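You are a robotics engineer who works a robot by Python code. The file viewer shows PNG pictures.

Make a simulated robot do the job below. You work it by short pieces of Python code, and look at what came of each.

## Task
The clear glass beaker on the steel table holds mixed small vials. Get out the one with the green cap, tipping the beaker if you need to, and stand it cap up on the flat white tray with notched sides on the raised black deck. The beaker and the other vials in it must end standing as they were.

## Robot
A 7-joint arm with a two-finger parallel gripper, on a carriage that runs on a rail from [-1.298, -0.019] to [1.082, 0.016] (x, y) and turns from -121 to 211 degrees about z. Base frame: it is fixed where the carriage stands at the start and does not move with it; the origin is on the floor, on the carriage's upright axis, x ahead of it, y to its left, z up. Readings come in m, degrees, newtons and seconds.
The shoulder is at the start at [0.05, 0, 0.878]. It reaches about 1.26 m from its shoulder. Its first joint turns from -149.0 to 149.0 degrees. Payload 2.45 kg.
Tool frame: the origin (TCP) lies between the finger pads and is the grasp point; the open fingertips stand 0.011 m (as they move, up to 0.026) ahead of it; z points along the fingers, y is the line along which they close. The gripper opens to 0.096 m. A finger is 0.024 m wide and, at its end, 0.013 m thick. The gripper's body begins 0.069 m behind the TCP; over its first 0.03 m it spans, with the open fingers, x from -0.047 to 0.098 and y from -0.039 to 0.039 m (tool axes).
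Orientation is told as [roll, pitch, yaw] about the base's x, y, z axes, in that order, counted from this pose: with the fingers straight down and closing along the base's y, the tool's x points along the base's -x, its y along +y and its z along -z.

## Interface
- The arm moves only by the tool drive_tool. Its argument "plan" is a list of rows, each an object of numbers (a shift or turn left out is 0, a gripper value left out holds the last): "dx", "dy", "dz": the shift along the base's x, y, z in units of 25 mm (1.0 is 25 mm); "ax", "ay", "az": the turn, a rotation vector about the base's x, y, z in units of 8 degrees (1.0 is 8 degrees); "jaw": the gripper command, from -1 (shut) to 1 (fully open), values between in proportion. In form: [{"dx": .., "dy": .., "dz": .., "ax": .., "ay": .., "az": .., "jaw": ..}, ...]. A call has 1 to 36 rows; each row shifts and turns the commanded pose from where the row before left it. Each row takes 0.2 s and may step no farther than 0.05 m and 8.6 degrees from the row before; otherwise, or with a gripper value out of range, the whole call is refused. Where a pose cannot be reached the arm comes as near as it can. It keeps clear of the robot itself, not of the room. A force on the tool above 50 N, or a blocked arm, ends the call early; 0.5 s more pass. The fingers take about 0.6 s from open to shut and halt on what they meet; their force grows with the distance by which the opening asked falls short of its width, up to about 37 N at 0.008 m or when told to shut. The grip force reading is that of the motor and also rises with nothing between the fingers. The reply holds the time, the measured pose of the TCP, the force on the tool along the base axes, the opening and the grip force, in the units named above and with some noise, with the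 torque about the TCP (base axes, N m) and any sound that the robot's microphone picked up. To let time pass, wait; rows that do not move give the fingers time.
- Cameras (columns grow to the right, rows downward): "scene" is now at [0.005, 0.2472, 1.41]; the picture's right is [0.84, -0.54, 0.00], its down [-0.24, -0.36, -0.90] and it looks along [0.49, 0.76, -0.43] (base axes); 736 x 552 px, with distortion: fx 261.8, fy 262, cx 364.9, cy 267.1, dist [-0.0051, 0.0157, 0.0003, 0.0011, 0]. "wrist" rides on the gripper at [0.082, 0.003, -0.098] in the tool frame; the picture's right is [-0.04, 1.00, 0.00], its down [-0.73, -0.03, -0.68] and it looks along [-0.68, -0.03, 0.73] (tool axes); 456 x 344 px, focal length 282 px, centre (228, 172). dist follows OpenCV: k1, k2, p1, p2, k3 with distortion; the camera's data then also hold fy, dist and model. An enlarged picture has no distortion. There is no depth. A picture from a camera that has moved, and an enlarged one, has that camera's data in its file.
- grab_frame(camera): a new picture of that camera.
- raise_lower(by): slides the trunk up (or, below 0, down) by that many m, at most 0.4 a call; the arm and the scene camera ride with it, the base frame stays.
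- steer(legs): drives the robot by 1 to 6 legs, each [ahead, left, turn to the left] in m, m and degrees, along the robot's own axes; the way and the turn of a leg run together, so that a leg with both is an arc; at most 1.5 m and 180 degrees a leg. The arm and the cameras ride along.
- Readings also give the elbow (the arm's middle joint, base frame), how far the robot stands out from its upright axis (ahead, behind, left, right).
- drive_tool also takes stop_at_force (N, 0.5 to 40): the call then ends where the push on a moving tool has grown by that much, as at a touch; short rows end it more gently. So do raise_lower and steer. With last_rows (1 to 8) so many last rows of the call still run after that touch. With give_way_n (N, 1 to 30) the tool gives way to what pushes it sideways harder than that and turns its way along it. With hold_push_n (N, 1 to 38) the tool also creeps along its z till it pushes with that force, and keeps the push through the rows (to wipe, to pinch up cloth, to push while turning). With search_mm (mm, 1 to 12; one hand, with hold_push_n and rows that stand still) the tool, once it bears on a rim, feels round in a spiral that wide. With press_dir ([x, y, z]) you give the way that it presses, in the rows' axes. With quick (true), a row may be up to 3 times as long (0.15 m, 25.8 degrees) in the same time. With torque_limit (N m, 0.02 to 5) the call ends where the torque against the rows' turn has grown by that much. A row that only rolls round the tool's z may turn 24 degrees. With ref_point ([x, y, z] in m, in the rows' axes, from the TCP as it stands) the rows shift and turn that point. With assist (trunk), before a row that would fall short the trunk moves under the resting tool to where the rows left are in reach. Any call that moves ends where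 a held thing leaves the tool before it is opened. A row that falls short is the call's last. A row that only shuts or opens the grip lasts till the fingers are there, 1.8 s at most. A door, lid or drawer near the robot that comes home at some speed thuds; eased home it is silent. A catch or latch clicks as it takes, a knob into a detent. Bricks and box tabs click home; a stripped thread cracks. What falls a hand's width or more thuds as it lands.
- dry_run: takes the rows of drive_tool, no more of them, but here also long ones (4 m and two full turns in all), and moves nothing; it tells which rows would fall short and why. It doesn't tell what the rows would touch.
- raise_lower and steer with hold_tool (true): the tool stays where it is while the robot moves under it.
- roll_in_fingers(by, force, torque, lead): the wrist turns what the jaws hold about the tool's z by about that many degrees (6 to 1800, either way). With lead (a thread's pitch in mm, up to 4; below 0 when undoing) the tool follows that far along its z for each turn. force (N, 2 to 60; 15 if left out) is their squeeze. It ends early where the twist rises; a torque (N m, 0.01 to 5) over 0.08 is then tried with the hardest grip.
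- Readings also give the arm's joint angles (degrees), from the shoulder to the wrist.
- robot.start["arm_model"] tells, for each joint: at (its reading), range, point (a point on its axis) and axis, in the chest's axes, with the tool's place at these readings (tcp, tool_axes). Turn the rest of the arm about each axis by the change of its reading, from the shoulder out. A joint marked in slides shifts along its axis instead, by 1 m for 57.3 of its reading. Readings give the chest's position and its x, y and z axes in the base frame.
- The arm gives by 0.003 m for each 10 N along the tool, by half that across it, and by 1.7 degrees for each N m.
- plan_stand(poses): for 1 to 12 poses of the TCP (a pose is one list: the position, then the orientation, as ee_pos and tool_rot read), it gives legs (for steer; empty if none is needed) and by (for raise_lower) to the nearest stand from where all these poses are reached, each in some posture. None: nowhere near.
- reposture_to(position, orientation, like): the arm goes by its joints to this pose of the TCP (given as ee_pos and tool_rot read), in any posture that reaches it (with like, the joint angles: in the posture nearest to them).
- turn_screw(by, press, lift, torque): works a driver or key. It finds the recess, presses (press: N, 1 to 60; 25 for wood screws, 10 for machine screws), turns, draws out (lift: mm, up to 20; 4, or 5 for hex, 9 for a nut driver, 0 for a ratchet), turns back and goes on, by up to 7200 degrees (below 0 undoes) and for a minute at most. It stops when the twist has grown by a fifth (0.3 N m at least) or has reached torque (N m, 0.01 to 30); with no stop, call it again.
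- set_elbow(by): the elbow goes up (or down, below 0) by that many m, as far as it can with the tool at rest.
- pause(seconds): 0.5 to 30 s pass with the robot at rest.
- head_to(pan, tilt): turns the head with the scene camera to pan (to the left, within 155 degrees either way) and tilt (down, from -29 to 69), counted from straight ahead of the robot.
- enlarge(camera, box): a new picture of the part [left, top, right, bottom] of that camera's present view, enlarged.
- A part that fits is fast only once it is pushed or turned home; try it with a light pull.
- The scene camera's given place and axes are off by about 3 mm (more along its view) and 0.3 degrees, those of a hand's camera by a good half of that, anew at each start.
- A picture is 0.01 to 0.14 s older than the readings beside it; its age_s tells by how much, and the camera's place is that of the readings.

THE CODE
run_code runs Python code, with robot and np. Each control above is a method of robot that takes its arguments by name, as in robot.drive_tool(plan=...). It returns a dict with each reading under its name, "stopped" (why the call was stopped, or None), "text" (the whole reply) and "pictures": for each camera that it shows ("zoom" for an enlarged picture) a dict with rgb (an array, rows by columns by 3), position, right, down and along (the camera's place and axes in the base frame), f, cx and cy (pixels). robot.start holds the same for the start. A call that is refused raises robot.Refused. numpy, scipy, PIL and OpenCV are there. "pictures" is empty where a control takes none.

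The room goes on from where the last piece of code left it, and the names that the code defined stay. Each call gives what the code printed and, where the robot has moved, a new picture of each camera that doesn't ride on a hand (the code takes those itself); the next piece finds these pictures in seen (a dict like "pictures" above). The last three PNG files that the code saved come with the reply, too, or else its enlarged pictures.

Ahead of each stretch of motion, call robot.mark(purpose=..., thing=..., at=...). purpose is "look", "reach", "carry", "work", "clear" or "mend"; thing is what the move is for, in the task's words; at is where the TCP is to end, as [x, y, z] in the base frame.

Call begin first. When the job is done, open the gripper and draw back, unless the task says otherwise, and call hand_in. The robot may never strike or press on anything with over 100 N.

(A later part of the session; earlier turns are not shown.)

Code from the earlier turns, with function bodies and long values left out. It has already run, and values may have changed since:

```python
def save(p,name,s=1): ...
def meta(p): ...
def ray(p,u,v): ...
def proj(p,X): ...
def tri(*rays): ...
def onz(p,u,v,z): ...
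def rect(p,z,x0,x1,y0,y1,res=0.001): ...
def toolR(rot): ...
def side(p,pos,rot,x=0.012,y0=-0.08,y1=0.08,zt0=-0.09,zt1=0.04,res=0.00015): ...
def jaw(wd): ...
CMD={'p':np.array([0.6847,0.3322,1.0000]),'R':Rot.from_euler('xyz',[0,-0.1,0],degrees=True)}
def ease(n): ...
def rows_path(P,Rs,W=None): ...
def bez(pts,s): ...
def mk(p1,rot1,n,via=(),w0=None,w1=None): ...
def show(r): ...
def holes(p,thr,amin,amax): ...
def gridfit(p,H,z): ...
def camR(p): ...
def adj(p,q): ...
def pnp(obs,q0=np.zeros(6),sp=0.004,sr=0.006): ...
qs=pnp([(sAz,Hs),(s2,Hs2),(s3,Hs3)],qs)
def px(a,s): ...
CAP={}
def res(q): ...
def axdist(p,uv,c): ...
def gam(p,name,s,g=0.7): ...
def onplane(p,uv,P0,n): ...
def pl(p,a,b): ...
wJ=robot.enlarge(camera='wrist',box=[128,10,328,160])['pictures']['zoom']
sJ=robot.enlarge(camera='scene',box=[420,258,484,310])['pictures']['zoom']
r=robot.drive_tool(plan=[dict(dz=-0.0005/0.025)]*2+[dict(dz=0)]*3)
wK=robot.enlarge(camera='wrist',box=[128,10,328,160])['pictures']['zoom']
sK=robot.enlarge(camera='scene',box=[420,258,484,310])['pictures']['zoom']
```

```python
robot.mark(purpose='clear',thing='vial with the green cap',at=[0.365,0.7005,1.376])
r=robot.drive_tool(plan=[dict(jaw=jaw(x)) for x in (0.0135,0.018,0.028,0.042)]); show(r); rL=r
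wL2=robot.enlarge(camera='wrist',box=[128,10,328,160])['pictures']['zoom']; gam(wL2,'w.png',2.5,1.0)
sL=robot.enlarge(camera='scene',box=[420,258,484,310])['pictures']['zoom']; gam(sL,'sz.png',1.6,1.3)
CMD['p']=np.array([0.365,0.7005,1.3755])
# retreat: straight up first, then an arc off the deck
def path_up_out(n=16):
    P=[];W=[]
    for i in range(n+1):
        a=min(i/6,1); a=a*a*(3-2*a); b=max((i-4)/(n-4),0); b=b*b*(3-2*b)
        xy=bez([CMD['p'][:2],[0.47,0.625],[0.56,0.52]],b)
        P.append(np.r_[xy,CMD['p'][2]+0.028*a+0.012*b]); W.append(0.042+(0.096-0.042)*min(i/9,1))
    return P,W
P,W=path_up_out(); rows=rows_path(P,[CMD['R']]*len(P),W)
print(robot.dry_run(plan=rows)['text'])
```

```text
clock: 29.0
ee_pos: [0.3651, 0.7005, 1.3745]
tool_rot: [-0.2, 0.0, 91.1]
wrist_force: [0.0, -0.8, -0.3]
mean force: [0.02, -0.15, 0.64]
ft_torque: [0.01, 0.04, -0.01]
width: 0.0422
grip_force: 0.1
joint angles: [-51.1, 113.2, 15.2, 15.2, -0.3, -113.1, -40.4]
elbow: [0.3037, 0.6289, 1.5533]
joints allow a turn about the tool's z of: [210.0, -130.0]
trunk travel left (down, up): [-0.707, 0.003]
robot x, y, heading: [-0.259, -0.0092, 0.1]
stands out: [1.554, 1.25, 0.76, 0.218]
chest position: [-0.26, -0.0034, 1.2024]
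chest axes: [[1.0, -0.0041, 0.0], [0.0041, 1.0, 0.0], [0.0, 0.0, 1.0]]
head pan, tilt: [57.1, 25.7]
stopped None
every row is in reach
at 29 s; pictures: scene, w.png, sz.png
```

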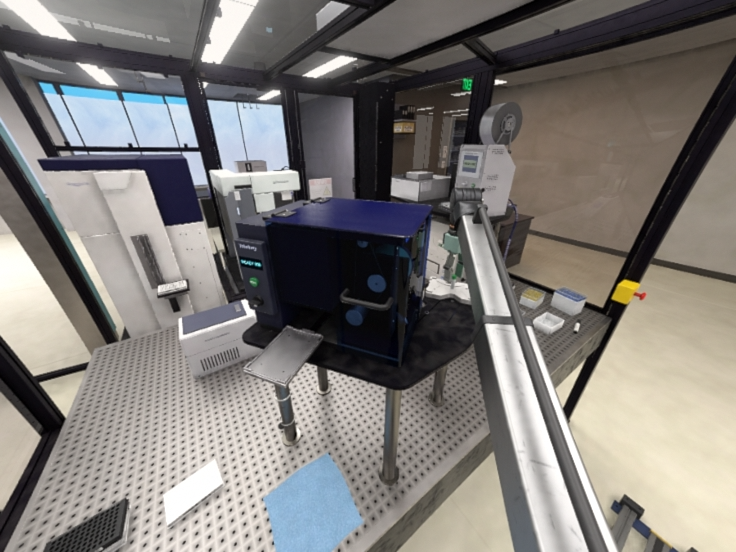

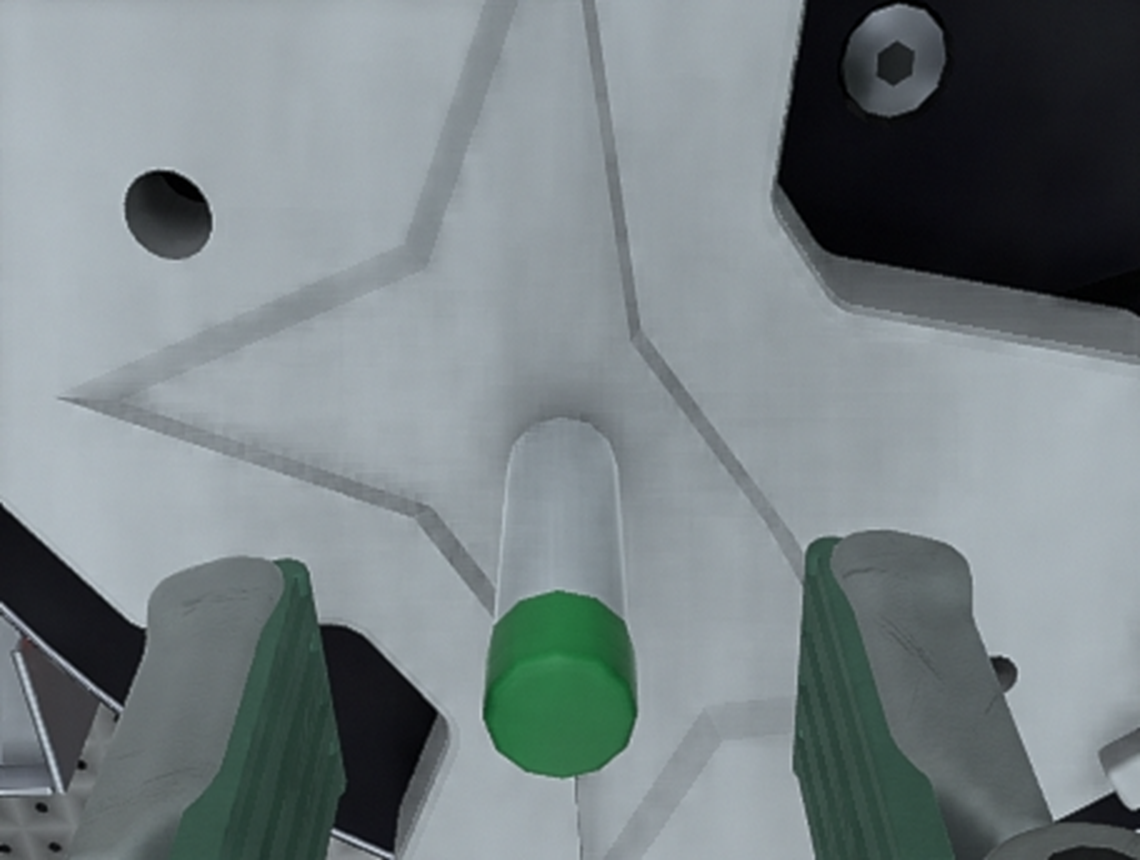

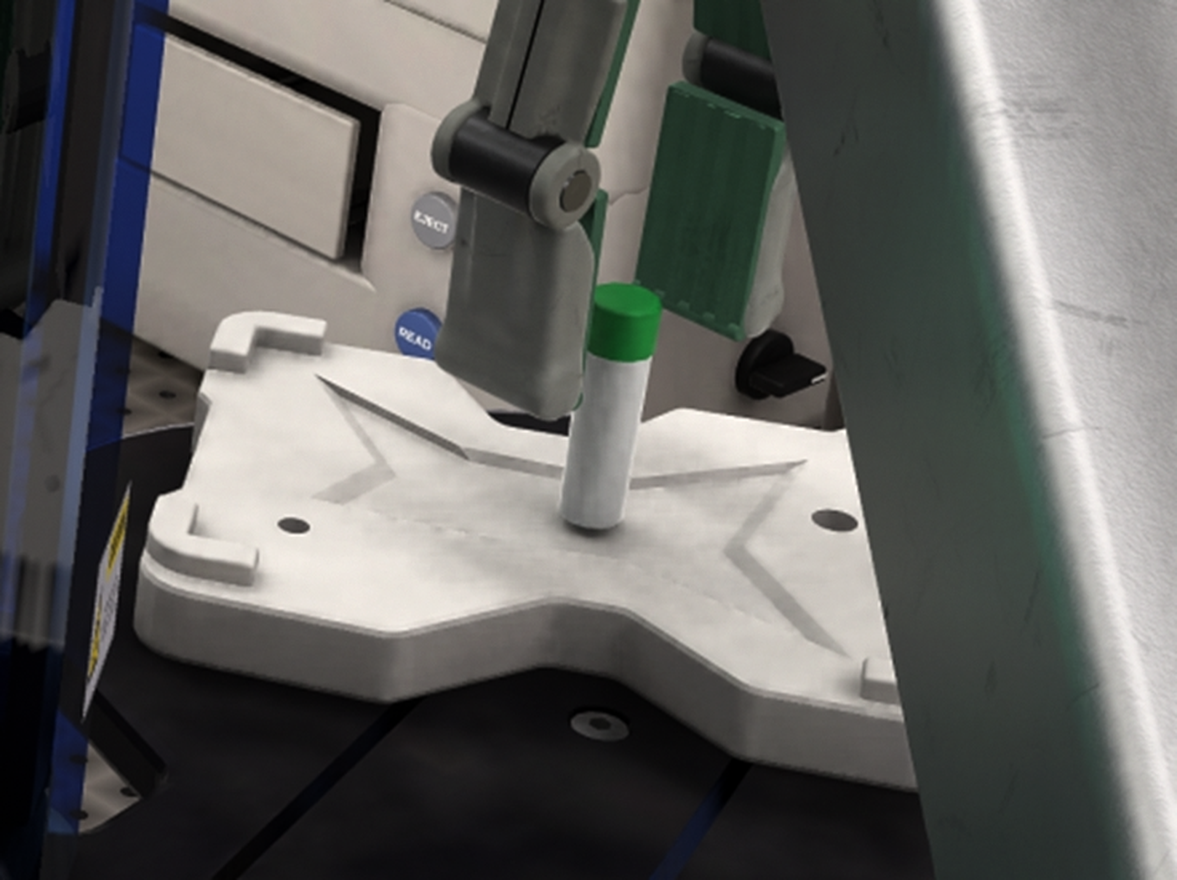

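```python
robot.mark(purpose='clear',thing='vial with the green cap',at=[float(v) for v in P[-1]])
r=robot.drive_tool(plan=rows); show(r)
a=robot.enlarge(camera='scene',box=[420,258,484,310])['pictures']['zoom']; gam(a,'a.png',1.4,1.2)
b=robot.enlarge(camera='scene',box=[485,328,545,376])['pictures']['zoom']; gam(b,'b.png',1.4,0.9)
Bc=adj(b,qs)
print('expected caps in b.png',proj(Bc,np.array([CAP['red'],CAP['blue']]))*1.4)
```

```text
clock: 32.6
ee_pos: [0.5623, 0.5215, 1.4134]
tool_rot: [-0.2, -0.1, 91.1]
wrist_force: [0.1, 0.8, -0.3]
ft_torque: [0.0, 0.03, 0.01]
width: 0.0961
grip_force: 0.0
joint angles: [-34.5, 114.6, 16.2, 16.2, -0.2, -114.5, -57.0]
elbow: [0.4852, 0.4736, 1.5876]
joints allow a turn about the tool's z of: [230.0, -110.0]
trunk travel left (down, up): [-0.707, 0.003]
robot x, y, heading: [-0.259, -0.0092, 0.1]
stands out: [1.554, 1.25, 0.579, 0.219]
chest position: [-0.2599, -0.0035, 1.2024]
chest axes: [[1.0, -0.0041, -0.0001], [0.0041, 1.0, 0.0001], [0.0001, -0.0001, 1.0]]
head pan, tilt: [57.1, 25.7]
stopped None
expected caps in b.png [[382.6829 329.8973]
 [541.1831 426.8169]]
at 33 s; pictures: scene, a.png, b.png
```

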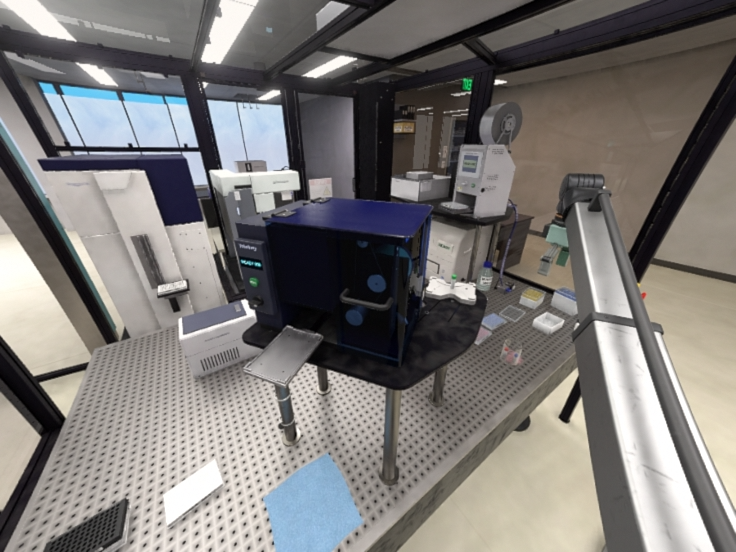

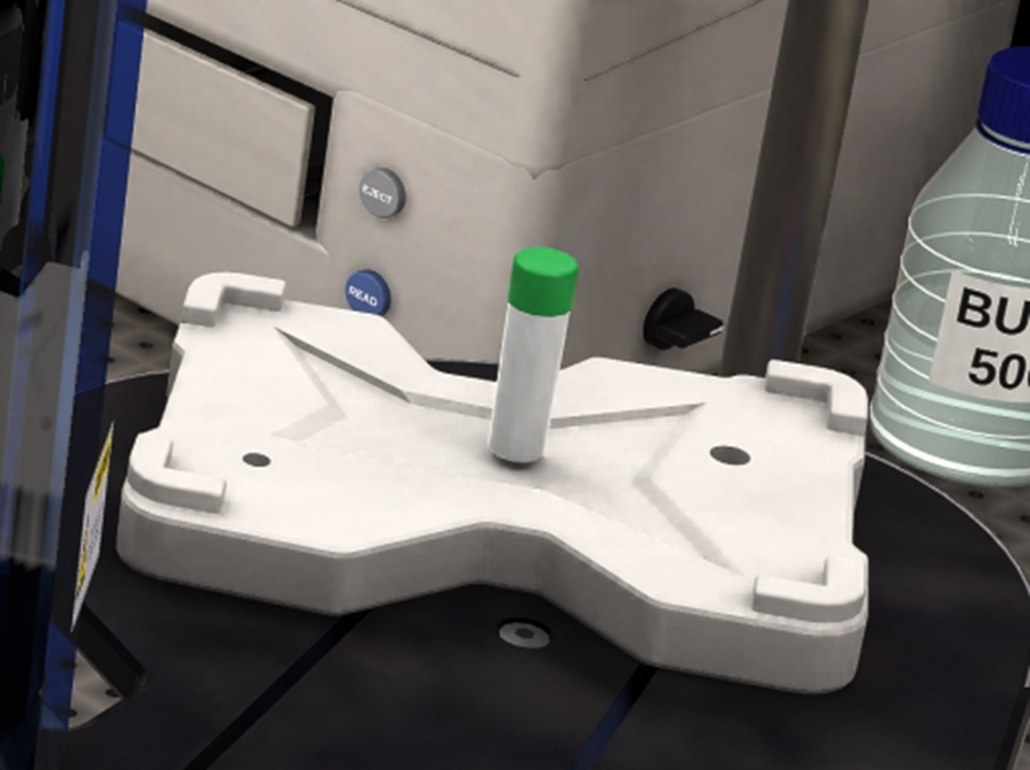

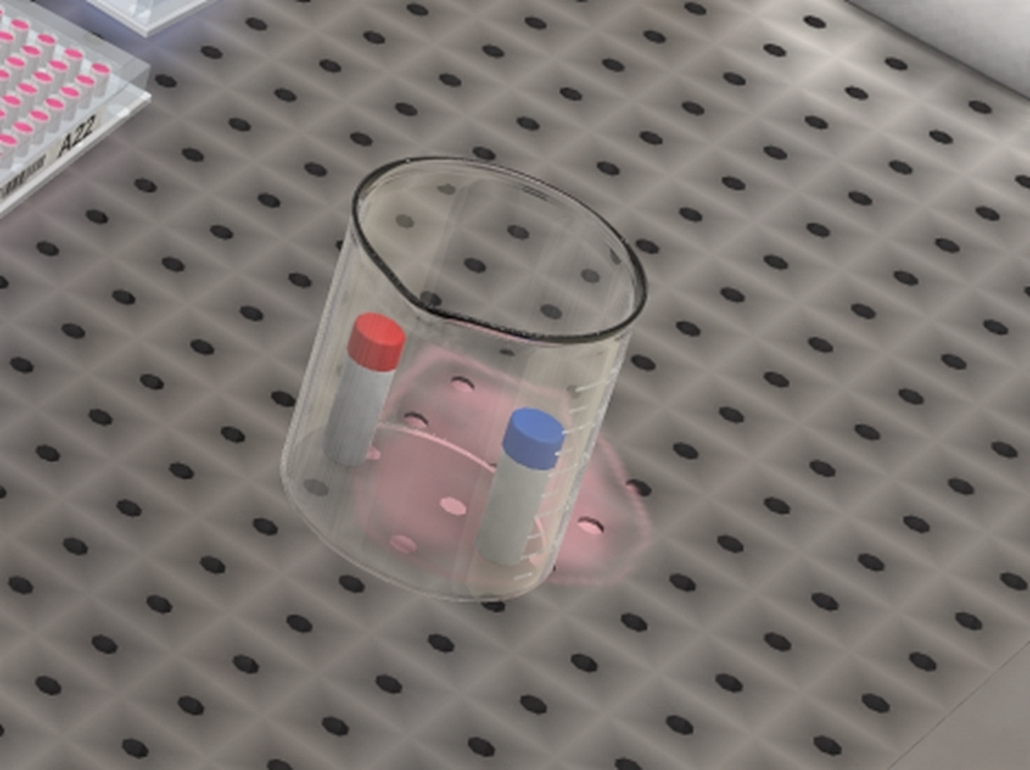

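Request:
hand_in()

```text
Handed in.
```

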